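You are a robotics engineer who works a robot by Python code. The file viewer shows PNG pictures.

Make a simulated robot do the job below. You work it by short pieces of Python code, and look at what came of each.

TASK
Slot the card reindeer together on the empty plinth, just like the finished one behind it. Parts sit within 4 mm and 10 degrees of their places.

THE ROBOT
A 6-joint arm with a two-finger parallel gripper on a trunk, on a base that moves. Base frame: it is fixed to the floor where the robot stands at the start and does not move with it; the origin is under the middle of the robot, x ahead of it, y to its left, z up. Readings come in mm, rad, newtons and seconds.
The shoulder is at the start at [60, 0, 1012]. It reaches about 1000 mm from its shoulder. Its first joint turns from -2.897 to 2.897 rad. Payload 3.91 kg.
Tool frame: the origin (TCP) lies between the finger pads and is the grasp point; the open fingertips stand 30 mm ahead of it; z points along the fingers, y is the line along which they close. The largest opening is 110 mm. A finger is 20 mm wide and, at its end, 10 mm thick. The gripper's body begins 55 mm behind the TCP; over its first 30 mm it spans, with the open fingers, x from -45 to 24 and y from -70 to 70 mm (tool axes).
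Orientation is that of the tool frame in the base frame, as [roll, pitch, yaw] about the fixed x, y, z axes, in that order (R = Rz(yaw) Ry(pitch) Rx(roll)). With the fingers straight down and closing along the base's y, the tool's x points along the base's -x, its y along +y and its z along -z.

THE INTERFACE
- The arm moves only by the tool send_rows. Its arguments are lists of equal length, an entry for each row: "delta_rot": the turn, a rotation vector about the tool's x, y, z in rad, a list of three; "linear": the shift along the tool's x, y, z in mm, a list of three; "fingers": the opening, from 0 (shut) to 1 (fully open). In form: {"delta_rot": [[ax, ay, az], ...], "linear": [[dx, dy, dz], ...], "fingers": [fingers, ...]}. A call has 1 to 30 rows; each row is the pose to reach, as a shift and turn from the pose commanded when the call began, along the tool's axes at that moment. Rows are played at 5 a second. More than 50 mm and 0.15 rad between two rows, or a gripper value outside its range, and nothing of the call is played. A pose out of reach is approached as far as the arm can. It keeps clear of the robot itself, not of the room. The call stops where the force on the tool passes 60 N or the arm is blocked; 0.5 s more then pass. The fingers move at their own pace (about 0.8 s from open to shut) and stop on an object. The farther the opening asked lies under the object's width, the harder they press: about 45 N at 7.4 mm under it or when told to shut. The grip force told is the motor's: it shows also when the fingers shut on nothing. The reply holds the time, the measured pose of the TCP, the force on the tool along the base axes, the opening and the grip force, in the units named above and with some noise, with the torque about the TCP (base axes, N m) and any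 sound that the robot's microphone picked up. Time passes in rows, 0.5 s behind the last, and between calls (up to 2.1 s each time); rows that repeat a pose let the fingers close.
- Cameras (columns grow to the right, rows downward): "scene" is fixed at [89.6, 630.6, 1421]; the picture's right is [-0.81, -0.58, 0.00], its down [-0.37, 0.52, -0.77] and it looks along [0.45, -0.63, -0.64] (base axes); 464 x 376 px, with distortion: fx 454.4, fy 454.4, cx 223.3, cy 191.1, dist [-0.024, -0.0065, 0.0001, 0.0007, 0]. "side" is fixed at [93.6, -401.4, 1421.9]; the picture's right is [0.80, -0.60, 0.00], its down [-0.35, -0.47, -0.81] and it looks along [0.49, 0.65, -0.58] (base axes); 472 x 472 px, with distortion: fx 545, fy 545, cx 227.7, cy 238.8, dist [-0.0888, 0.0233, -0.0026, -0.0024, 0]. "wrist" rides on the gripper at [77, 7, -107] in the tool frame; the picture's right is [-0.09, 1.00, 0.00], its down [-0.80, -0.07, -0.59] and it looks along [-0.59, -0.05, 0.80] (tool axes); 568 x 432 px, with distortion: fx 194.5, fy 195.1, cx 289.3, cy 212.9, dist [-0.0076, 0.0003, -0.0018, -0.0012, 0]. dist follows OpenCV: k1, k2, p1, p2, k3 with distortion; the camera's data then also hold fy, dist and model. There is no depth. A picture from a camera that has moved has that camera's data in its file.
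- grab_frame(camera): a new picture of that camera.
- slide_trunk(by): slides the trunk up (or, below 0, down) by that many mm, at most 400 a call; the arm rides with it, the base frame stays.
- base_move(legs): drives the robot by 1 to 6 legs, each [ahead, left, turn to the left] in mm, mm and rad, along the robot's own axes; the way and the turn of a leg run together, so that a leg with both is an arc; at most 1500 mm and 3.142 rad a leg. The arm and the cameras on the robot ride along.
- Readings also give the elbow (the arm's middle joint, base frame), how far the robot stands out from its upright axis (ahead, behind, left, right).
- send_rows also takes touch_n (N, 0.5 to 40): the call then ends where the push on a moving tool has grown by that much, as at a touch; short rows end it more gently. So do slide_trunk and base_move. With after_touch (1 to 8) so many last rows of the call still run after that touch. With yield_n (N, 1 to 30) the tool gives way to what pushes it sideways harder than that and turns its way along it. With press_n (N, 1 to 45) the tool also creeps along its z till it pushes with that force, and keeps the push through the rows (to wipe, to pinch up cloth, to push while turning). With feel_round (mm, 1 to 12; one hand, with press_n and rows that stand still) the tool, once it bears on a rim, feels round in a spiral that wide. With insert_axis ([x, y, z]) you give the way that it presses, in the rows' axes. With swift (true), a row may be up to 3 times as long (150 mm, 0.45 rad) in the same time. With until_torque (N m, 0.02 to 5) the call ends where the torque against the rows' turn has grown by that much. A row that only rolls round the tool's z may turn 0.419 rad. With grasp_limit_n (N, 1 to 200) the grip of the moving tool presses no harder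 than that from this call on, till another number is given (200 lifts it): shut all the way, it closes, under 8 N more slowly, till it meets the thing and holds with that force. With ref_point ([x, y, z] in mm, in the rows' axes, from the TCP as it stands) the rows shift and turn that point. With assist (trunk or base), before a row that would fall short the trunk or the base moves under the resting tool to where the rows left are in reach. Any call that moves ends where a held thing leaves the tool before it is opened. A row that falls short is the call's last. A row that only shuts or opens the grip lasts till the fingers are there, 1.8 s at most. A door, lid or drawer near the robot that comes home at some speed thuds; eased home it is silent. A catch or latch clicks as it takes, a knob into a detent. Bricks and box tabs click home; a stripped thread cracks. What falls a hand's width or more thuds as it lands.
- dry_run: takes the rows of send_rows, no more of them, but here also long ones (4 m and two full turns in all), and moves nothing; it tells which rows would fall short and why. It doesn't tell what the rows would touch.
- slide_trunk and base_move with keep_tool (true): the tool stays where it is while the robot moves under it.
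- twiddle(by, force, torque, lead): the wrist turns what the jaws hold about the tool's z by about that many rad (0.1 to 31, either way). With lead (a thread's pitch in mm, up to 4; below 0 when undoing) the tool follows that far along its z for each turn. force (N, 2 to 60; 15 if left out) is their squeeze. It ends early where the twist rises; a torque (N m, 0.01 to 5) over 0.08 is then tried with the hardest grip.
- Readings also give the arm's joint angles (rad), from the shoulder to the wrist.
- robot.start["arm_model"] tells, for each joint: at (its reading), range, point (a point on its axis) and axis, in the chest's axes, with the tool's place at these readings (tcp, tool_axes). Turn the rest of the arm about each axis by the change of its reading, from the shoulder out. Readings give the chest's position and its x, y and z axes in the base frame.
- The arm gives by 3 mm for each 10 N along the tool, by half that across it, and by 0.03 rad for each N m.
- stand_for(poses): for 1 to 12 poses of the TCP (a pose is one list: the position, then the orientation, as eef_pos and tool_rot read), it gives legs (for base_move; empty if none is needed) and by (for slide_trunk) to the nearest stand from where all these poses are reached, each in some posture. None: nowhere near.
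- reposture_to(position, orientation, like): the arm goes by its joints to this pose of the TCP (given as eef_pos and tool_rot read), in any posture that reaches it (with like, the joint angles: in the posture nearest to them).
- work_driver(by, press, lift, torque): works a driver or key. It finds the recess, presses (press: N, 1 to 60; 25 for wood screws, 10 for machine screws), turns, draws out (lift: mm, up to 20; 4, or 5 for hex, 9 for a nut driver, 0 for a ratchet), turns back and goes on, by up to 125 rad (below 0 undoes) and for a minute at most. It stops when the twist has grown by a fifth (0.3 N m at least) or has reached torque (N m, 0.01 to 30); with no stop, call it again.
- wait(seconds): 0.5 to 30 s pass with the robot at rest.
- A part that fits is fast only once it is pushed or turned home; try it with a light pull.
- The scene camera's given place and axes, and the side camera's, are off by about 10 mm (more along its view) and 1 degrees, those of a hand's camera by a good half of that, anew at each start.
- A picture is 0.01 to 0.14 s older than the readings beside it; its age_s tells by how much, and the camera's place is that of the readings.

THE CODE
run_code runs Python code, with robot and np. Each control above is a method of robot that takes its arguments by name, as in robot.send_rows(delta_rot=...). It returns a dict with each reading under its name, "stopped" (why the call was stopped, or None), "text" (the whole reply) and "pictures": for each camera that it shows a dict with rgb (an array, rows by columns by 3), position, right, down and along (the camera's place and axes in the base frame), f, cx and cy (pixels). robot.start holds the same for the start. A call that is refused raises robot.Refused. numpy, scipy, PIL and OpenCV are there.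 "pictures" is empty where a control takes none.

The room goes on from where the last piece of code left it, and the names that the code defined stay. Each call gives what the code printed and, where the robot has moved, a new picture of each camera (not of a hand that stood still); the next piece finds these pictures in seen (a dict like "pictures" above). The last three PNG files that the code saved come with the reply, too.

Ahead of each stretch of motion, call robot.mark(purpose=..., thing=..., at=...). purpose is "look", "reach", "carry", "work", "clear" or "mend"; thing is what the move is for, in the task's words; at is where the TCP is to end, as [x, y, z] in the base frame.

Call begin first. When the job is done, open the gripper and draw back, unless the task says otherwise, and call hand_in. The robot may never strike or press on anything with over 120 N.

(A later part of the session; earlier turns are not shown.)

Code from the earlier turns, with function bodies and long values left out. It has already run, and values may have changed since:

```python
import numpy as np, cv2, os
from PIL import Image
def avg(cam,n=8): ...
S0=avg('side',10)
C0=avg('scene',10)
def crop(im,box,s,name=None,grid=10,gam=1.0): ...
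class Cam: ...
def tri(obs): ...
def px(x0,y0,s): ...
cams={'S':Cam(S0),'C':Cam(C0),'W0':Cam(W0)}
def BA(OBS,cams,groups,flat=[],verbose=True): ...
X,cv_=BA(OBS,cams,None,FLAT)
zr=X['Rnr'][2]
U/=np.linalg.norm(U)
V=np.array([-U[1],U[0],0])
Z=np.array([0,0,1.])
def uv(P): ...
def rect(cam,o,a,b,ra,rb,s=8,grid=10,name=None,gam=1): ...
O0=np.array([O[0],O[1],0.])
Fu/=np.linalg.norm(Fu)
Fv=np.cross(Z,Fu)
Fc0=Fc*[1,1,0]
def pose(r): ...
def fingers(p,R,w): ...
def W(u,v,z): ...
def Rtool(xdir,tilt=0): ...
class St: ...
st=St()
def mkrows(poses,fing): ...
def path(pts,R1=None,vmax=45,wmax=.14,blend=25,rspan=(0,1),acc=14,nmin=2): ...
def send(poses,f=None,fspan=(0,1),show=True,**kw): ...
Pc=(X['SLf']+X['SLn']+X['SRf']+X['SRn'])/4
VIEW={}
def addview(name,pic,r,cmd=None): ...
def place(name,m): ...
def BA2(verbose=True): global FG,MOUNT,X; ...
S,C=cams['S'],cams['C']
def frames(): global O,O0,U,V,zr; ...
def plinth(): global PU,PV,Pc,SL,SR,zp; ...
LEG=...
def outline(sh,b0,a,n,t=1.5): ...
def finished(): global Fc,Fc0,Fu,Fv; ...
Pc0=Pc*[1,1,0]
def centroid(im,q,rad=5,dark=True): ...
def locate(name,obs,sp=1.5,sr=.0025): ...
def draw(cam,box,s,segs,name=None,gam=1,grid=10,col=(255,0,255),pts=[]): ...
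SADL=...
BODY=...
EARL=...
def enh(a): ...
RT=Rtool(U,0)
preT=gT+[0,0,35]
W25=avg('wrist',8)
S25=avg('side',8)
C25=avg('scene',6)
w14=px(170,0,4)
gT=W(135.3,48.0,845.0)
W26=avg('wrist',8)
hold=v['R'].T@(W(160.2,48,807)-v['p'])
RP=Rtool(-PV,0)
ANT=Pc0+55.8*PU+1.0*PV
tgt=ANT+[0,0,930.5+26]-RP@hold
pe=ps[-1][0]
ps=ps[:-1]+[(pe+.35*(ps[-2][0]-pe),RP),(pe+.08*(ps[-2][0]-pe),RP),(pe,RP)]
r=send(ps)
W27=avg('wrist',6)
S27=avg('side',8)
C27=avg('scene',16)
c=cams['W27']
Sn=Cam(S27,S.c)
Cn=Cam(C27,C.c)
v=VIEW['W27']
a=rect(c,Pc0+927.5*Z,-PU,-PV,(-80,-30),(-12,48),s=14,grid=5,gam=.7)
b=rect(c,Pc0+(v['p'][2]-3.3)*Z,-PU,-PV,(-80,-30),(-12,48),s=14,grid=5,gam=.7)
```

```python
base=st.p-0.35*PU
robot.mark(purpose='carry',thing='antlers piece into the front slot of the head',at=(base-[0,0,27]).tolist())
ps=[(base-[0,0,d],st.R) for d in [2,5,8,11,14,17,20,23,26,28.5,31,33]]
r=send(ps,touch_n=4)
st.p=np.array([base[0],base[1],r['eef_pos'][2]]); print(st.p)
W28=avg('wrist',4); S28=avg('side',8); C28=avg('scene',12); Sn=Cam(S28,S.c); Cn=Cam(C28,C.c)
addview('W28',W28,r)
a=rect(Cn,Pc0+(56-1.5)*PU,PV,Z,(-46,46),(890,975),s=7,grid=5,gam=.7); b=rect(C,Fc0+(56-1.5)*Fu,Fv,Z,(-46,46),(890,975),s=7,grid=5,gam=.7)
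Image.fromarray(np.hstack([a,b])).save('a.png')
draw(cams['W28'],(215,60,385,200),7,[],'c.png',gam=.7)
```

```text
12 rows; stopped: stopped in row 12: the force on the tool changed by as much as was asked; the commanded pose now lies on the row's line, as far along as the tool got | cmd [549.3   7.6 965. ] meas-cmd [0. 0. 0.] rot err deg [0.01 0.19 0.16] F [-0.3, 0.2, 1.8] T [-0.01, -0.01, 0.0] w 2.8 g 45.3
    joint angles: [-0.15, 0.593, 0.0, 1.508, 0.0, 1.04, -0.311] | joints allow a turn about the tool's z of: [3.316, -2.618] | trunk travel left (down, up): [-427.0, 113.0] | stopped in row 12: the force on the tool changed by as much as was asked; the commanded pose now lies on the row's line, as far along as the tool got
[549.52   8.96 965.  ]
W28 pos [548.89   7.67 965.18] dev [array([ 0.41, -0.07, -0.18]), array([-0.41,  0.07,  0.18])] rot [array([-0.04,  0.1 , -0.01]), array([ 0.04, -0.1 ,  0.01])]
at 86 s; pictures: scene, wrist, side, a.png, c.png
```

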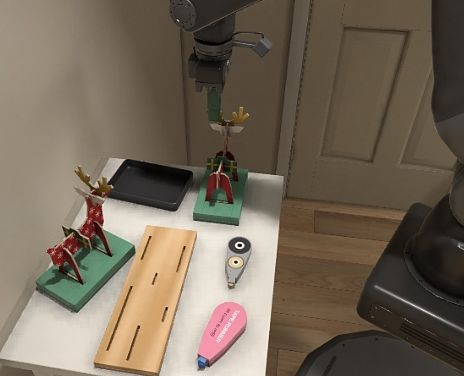

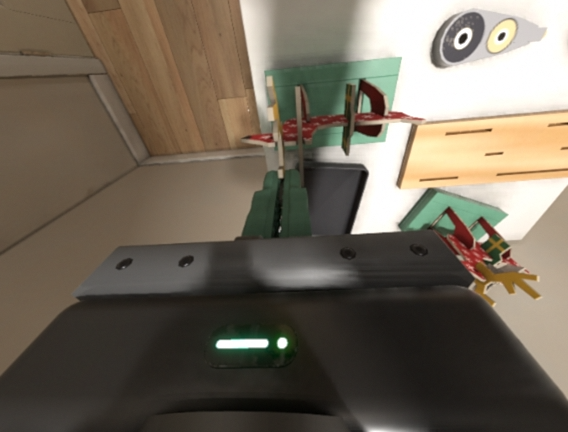

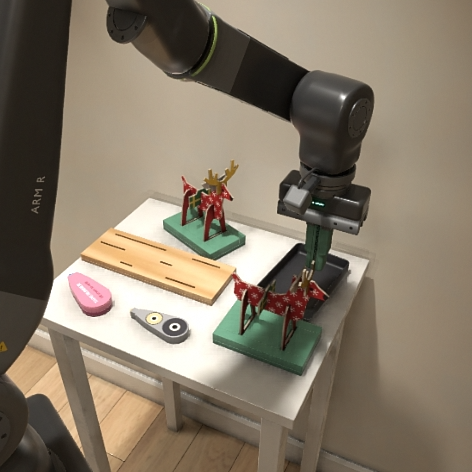

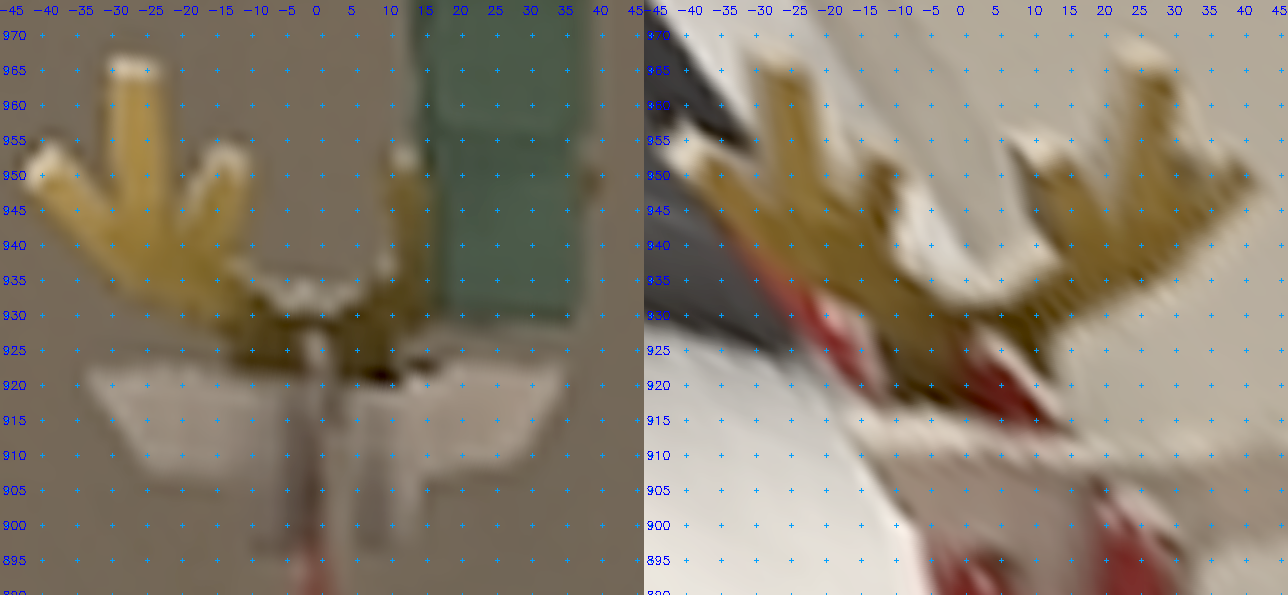

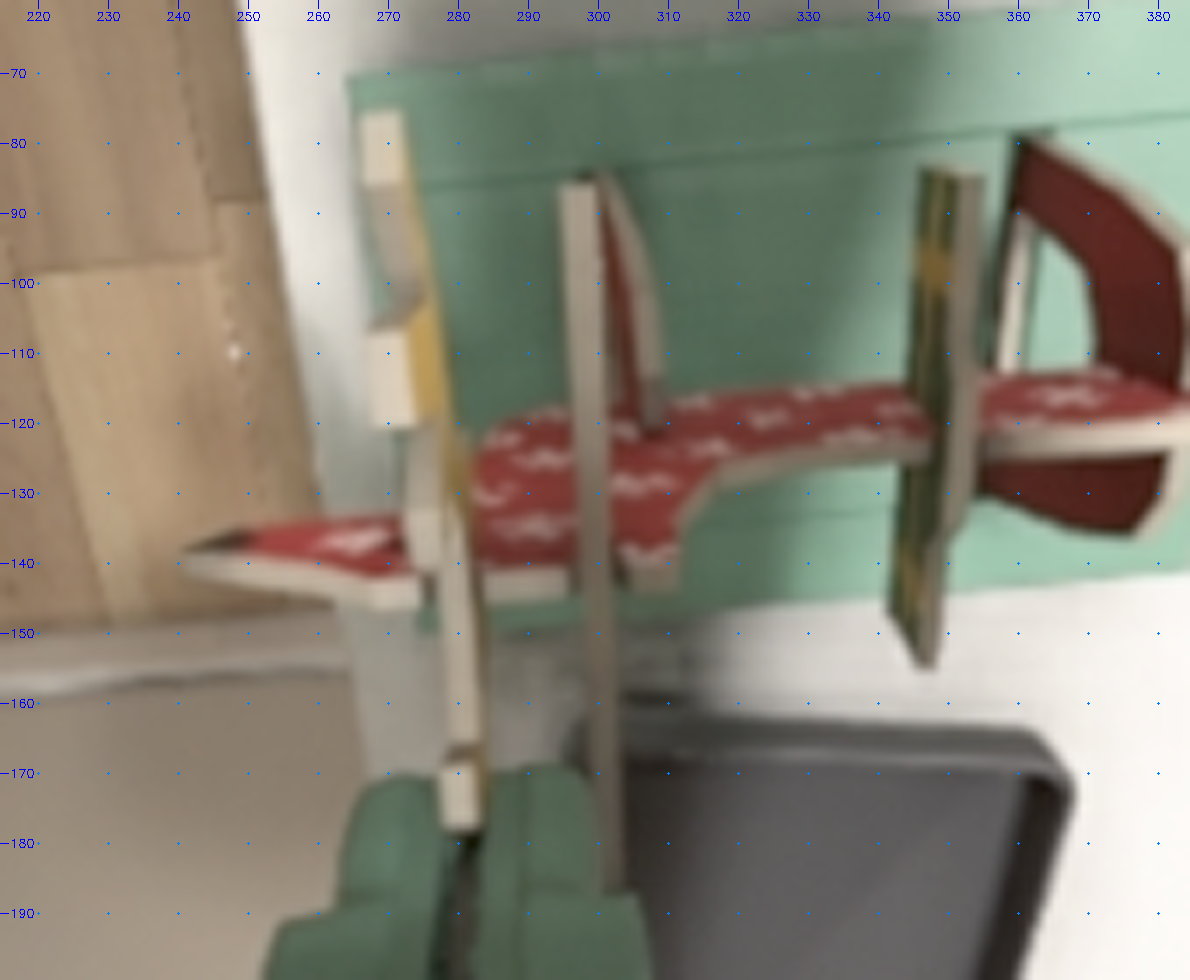

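```python
end=np.array([520,-60,1075.])
robot.mark(purpose='clear',thing='finished card reindeer',at=end.tolist())
r=send([(st.p,st.R)]*2,f=[.11,.11])
ps=path([st.p+[0,0,85],end],blend=35,vmax=28,acc=9)
z0=st.p[2]; fing=[.11+.89*np.clip((p[2]-z0-45)/(end[2]-z0-45),0,1) for p,R in ps]
r=send(ps,f=fing)
W29=avg('wrist',8); S29=avg('side',12); C29=avg('scene',12); Sn=Cam(S29,S.c); Cn=Cam(C29,C.c)
addview('W29',W29,r,(st.p,st.R))
a=rect(Sn,Pc0-1.5*PV,PU,Z,(-80,100),(790,985),s=4,grid=10,gam=.8); b=rect(Sn,Fc0-1.5*Fv,Fu,Z,(-80,100),(790,985),s=4,grid=10,gam=.7)
Image.fromarray(np.hstack([a,b])).save('a.png')
ANTL=np.array([(-11,-23),(-12,-4),(-26,3),(-41,19),(-37,22),(-28,12),(-29,34),(-22,34),(-21,11),(-15,22),(-10,20),(-13,6),(-4,0),(4,0),(13,6),(10,20),(15,22),(21,11),(22,34),(29,34),(28,12),(37,22),(41,19),(26,3),(12,-4),(11,-23),(-11,-23)])
def model(c0,u,v): return outline(BODY,c0,u,v)[:1]+[outline(sh,c0+du*u+z*Z,v,u,0)[0] for sh,du,z in [(LEG,-35,796),(LEG,35,796),(SADL,-4,887.5),(EARL,41,929.5),(ANTL,56,930.5)]]
a=draw(Sn,(205,235,340,380),6,model(Pc0,PU,PV),gam=.8,grid=0); b=draw(Cn,(185,95,265,230),6,model(Pc0,PU,PV),gam=.7,grid=0)
b=np.vstack([b,np.zeros((a.shape[0]-b.shape[0],b.shape[1],3),np.uint8)])
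Image.fromarray(np.hstack([a,b])).save('b.png')
a=draw(Sn,(155,150,255,265),6,model(Fc0,Fu,Fv),gam=.8,grid=0); b=draw(cams['W29'],(290,70,450,185),6,model(Pc0,PU,PV),gam=.8,grid=0)
Image.fromarray(np.hstack([a,b])).save('c.png')
```

```text
2 rows; stopped: None | cmd [549.52   8.96 965.  ] meas-cmd [-0.12 -1.86 -0.2 ] rot err deg [-0.04  0.3   0.16] F [0.0, -0.7, -0.9] T [-0.01, 0.01, 0.01] w 12.4 g 0.0
    mean force: [0.0, -0.18, 0.47] | joint angles: [-0.148, 0.595, 0.0, 1.51, 0.002, 1.04, -0.311] | joints allow a turn about the tool's z of: [3.316, -2.618] | trunk travel left (down, up): [-427.0, 113.0]
9 rows; stopped: None | cmd [ 520.  -60. 1075.] meas-cmd [-1.6 -0.8  1.6] rot err deg [0.41 0.01 0.1 ] F [0.2, 0.1, 0.0] T [0.02, -0.01, -0.01] w 109.7 g 0.0
    joint angles: [-0.007, 0.408, 0.0, 1.436, 0.005, 1.297, -0.456] | joints allow a turn about the tool's z of: [3.316, -2.443] | trunk travel left (down, up): [-427.0, 113.0]
W29 pos [ 519.42  -61.04 1075.53] dev [array([-1.02,  0.24,  1.07]), array([ 0.43, -1.27, -0.54]), array([ 0.58,  1.04, -0.53])] rot [array([0.19, 0.03, 0.  ]), array([ 0.03, -0.04,  0.09]), array([-0.22,  0.01, -0.1 ])]
at 89 s; pictures: scene, wrist, side, a.png, b.png, c.png
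```

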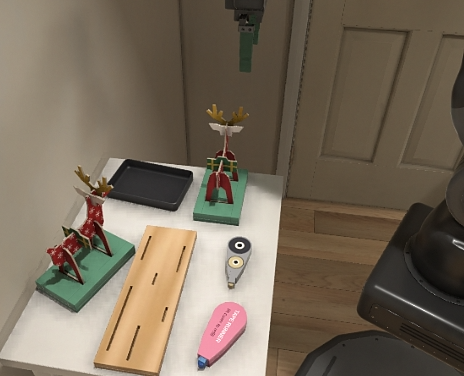

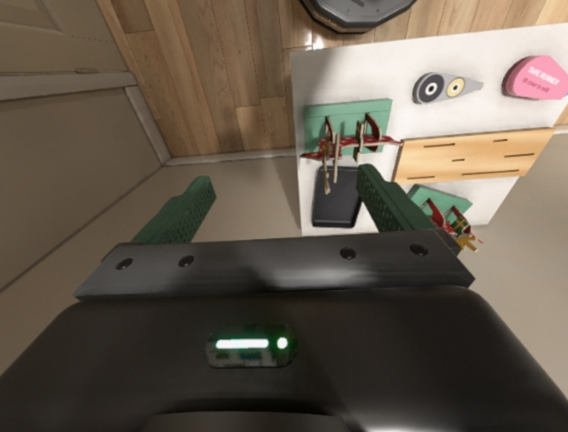

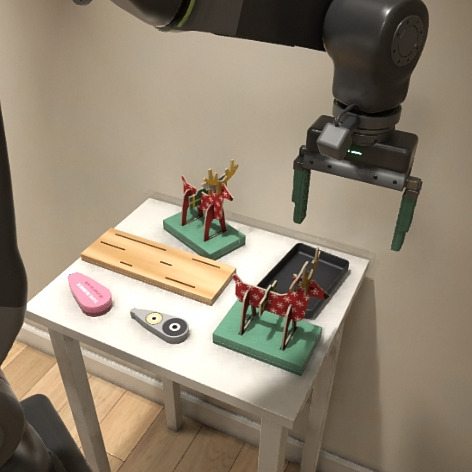

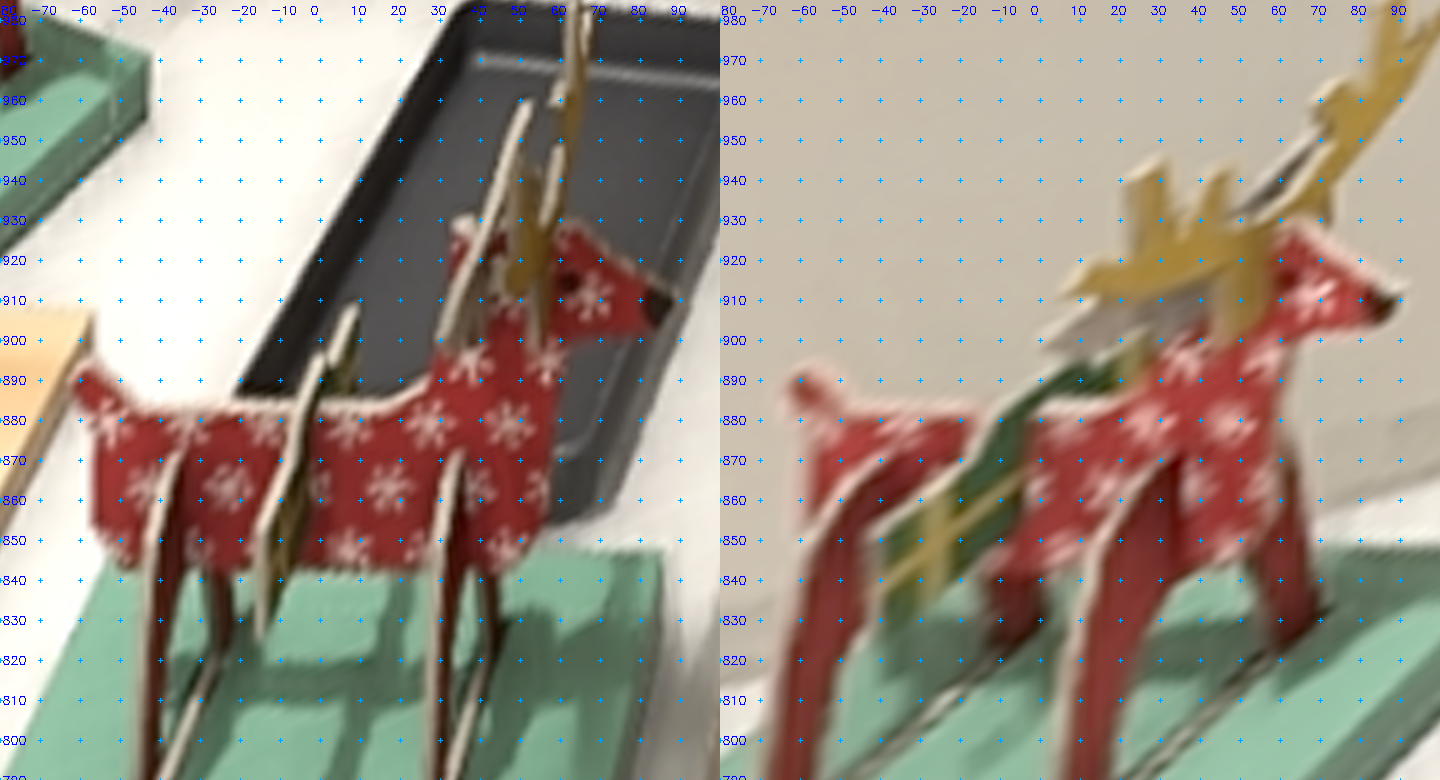

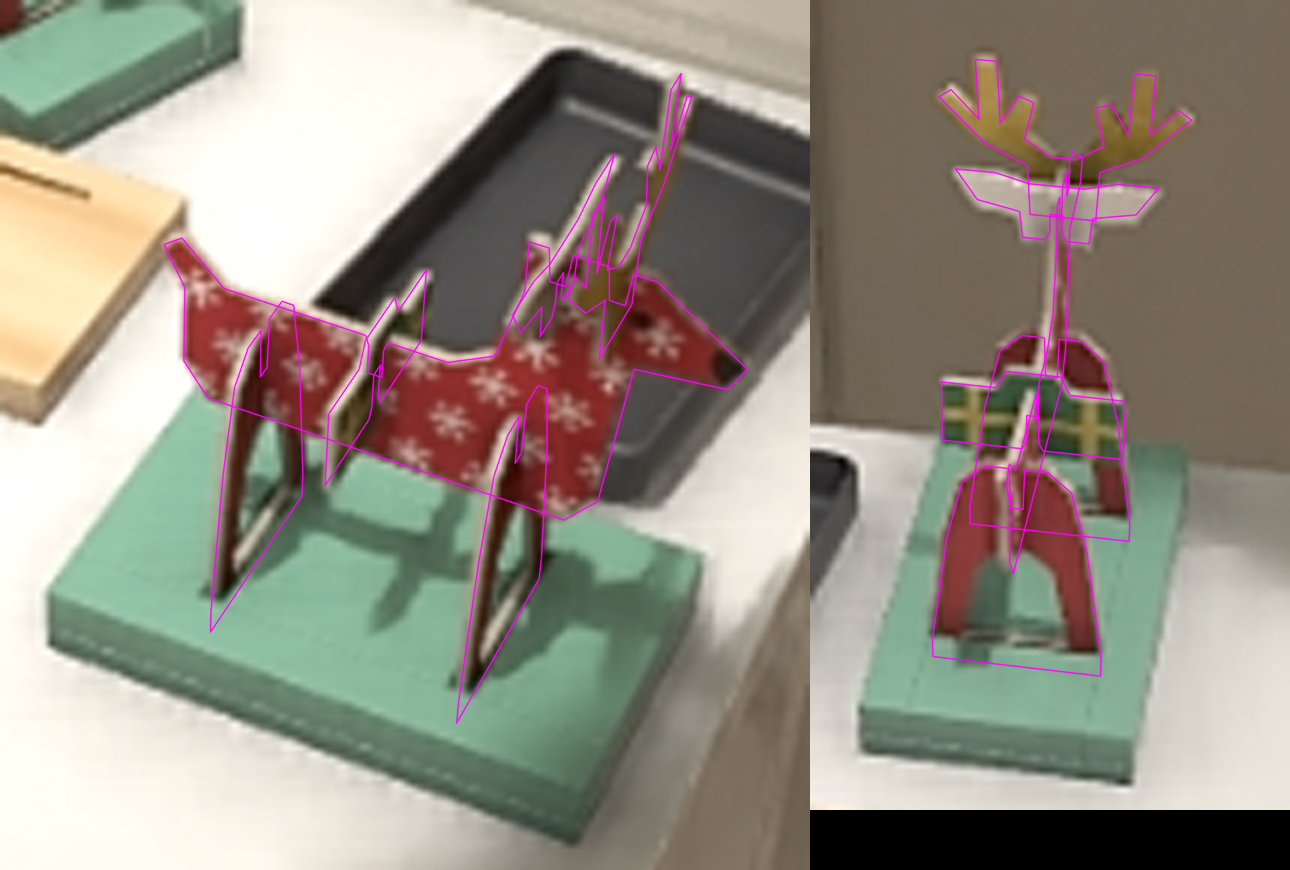

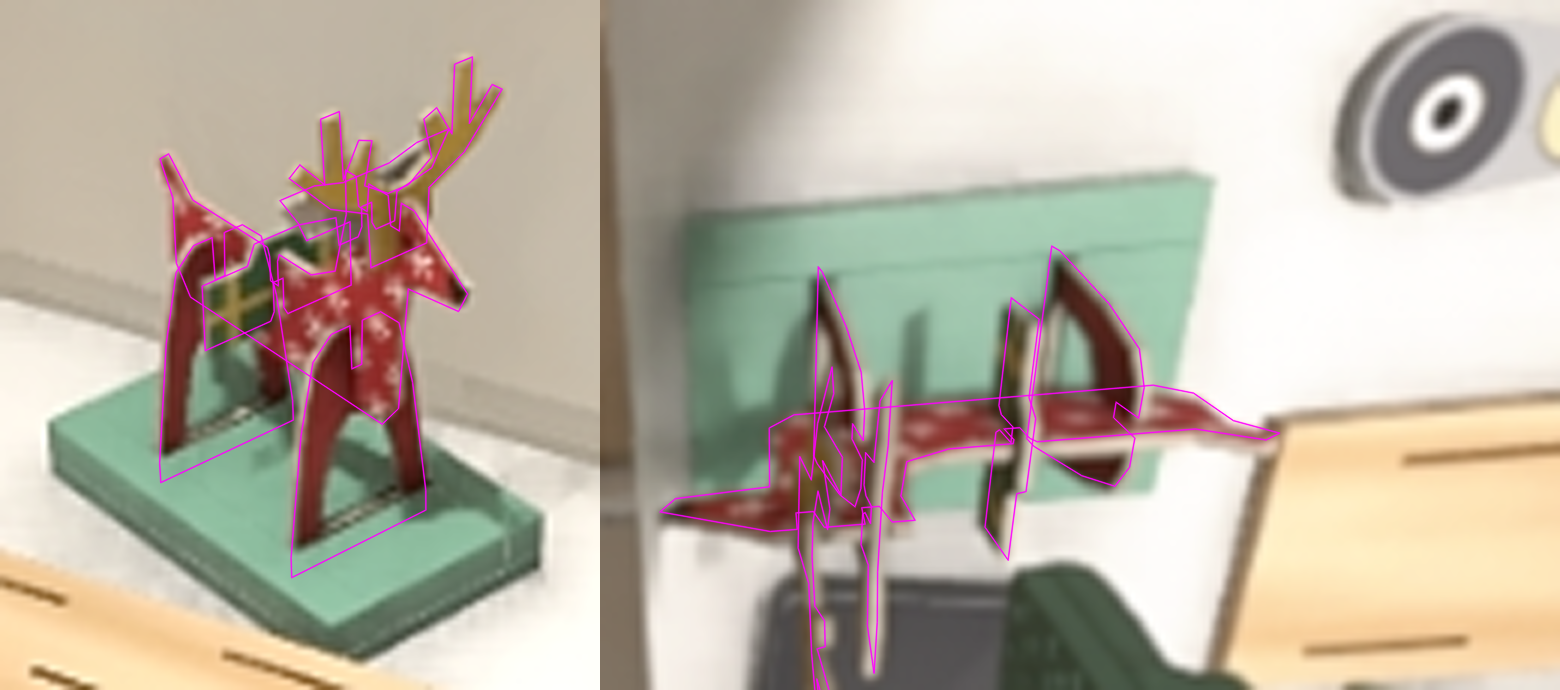

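```python
def blend(a,b,box,s):
    ga=cv2.cvtColor(a,cv2.COLOR_RGB2GRAY); gb=cv2.cvtColor(b,cv2.COLOR_RGB2GRAY)
    return crop(np.dstack([ga,gb,gb]),box,s,grid=0)
blend_a=blend(S0['rgb'],S29['rgb'],(15,150,375,430),3); blend_b=blend(C0['rgb'],C29['rgb'],(0,96,300,376),3)
Image.fromarray(np.hstack([blend_a,blend_b])).save('a.png')
```

```text
at 89 s; pictures: a.png
```

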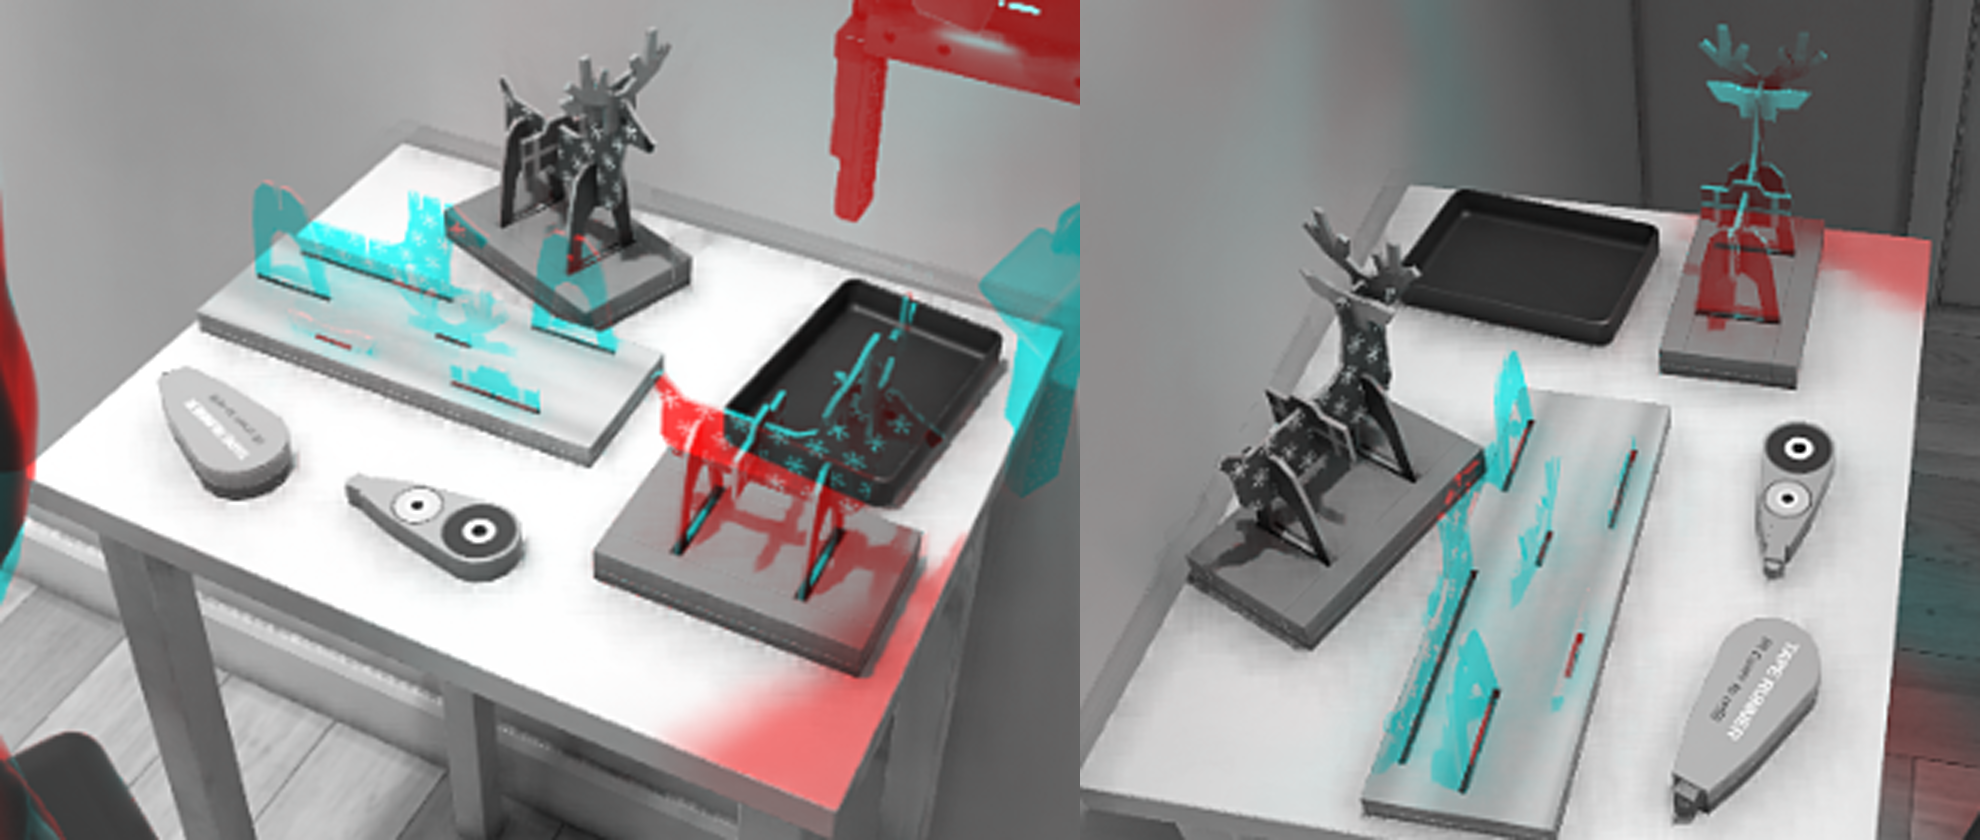

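Request:
hand_in()

```text
Handed in.
```

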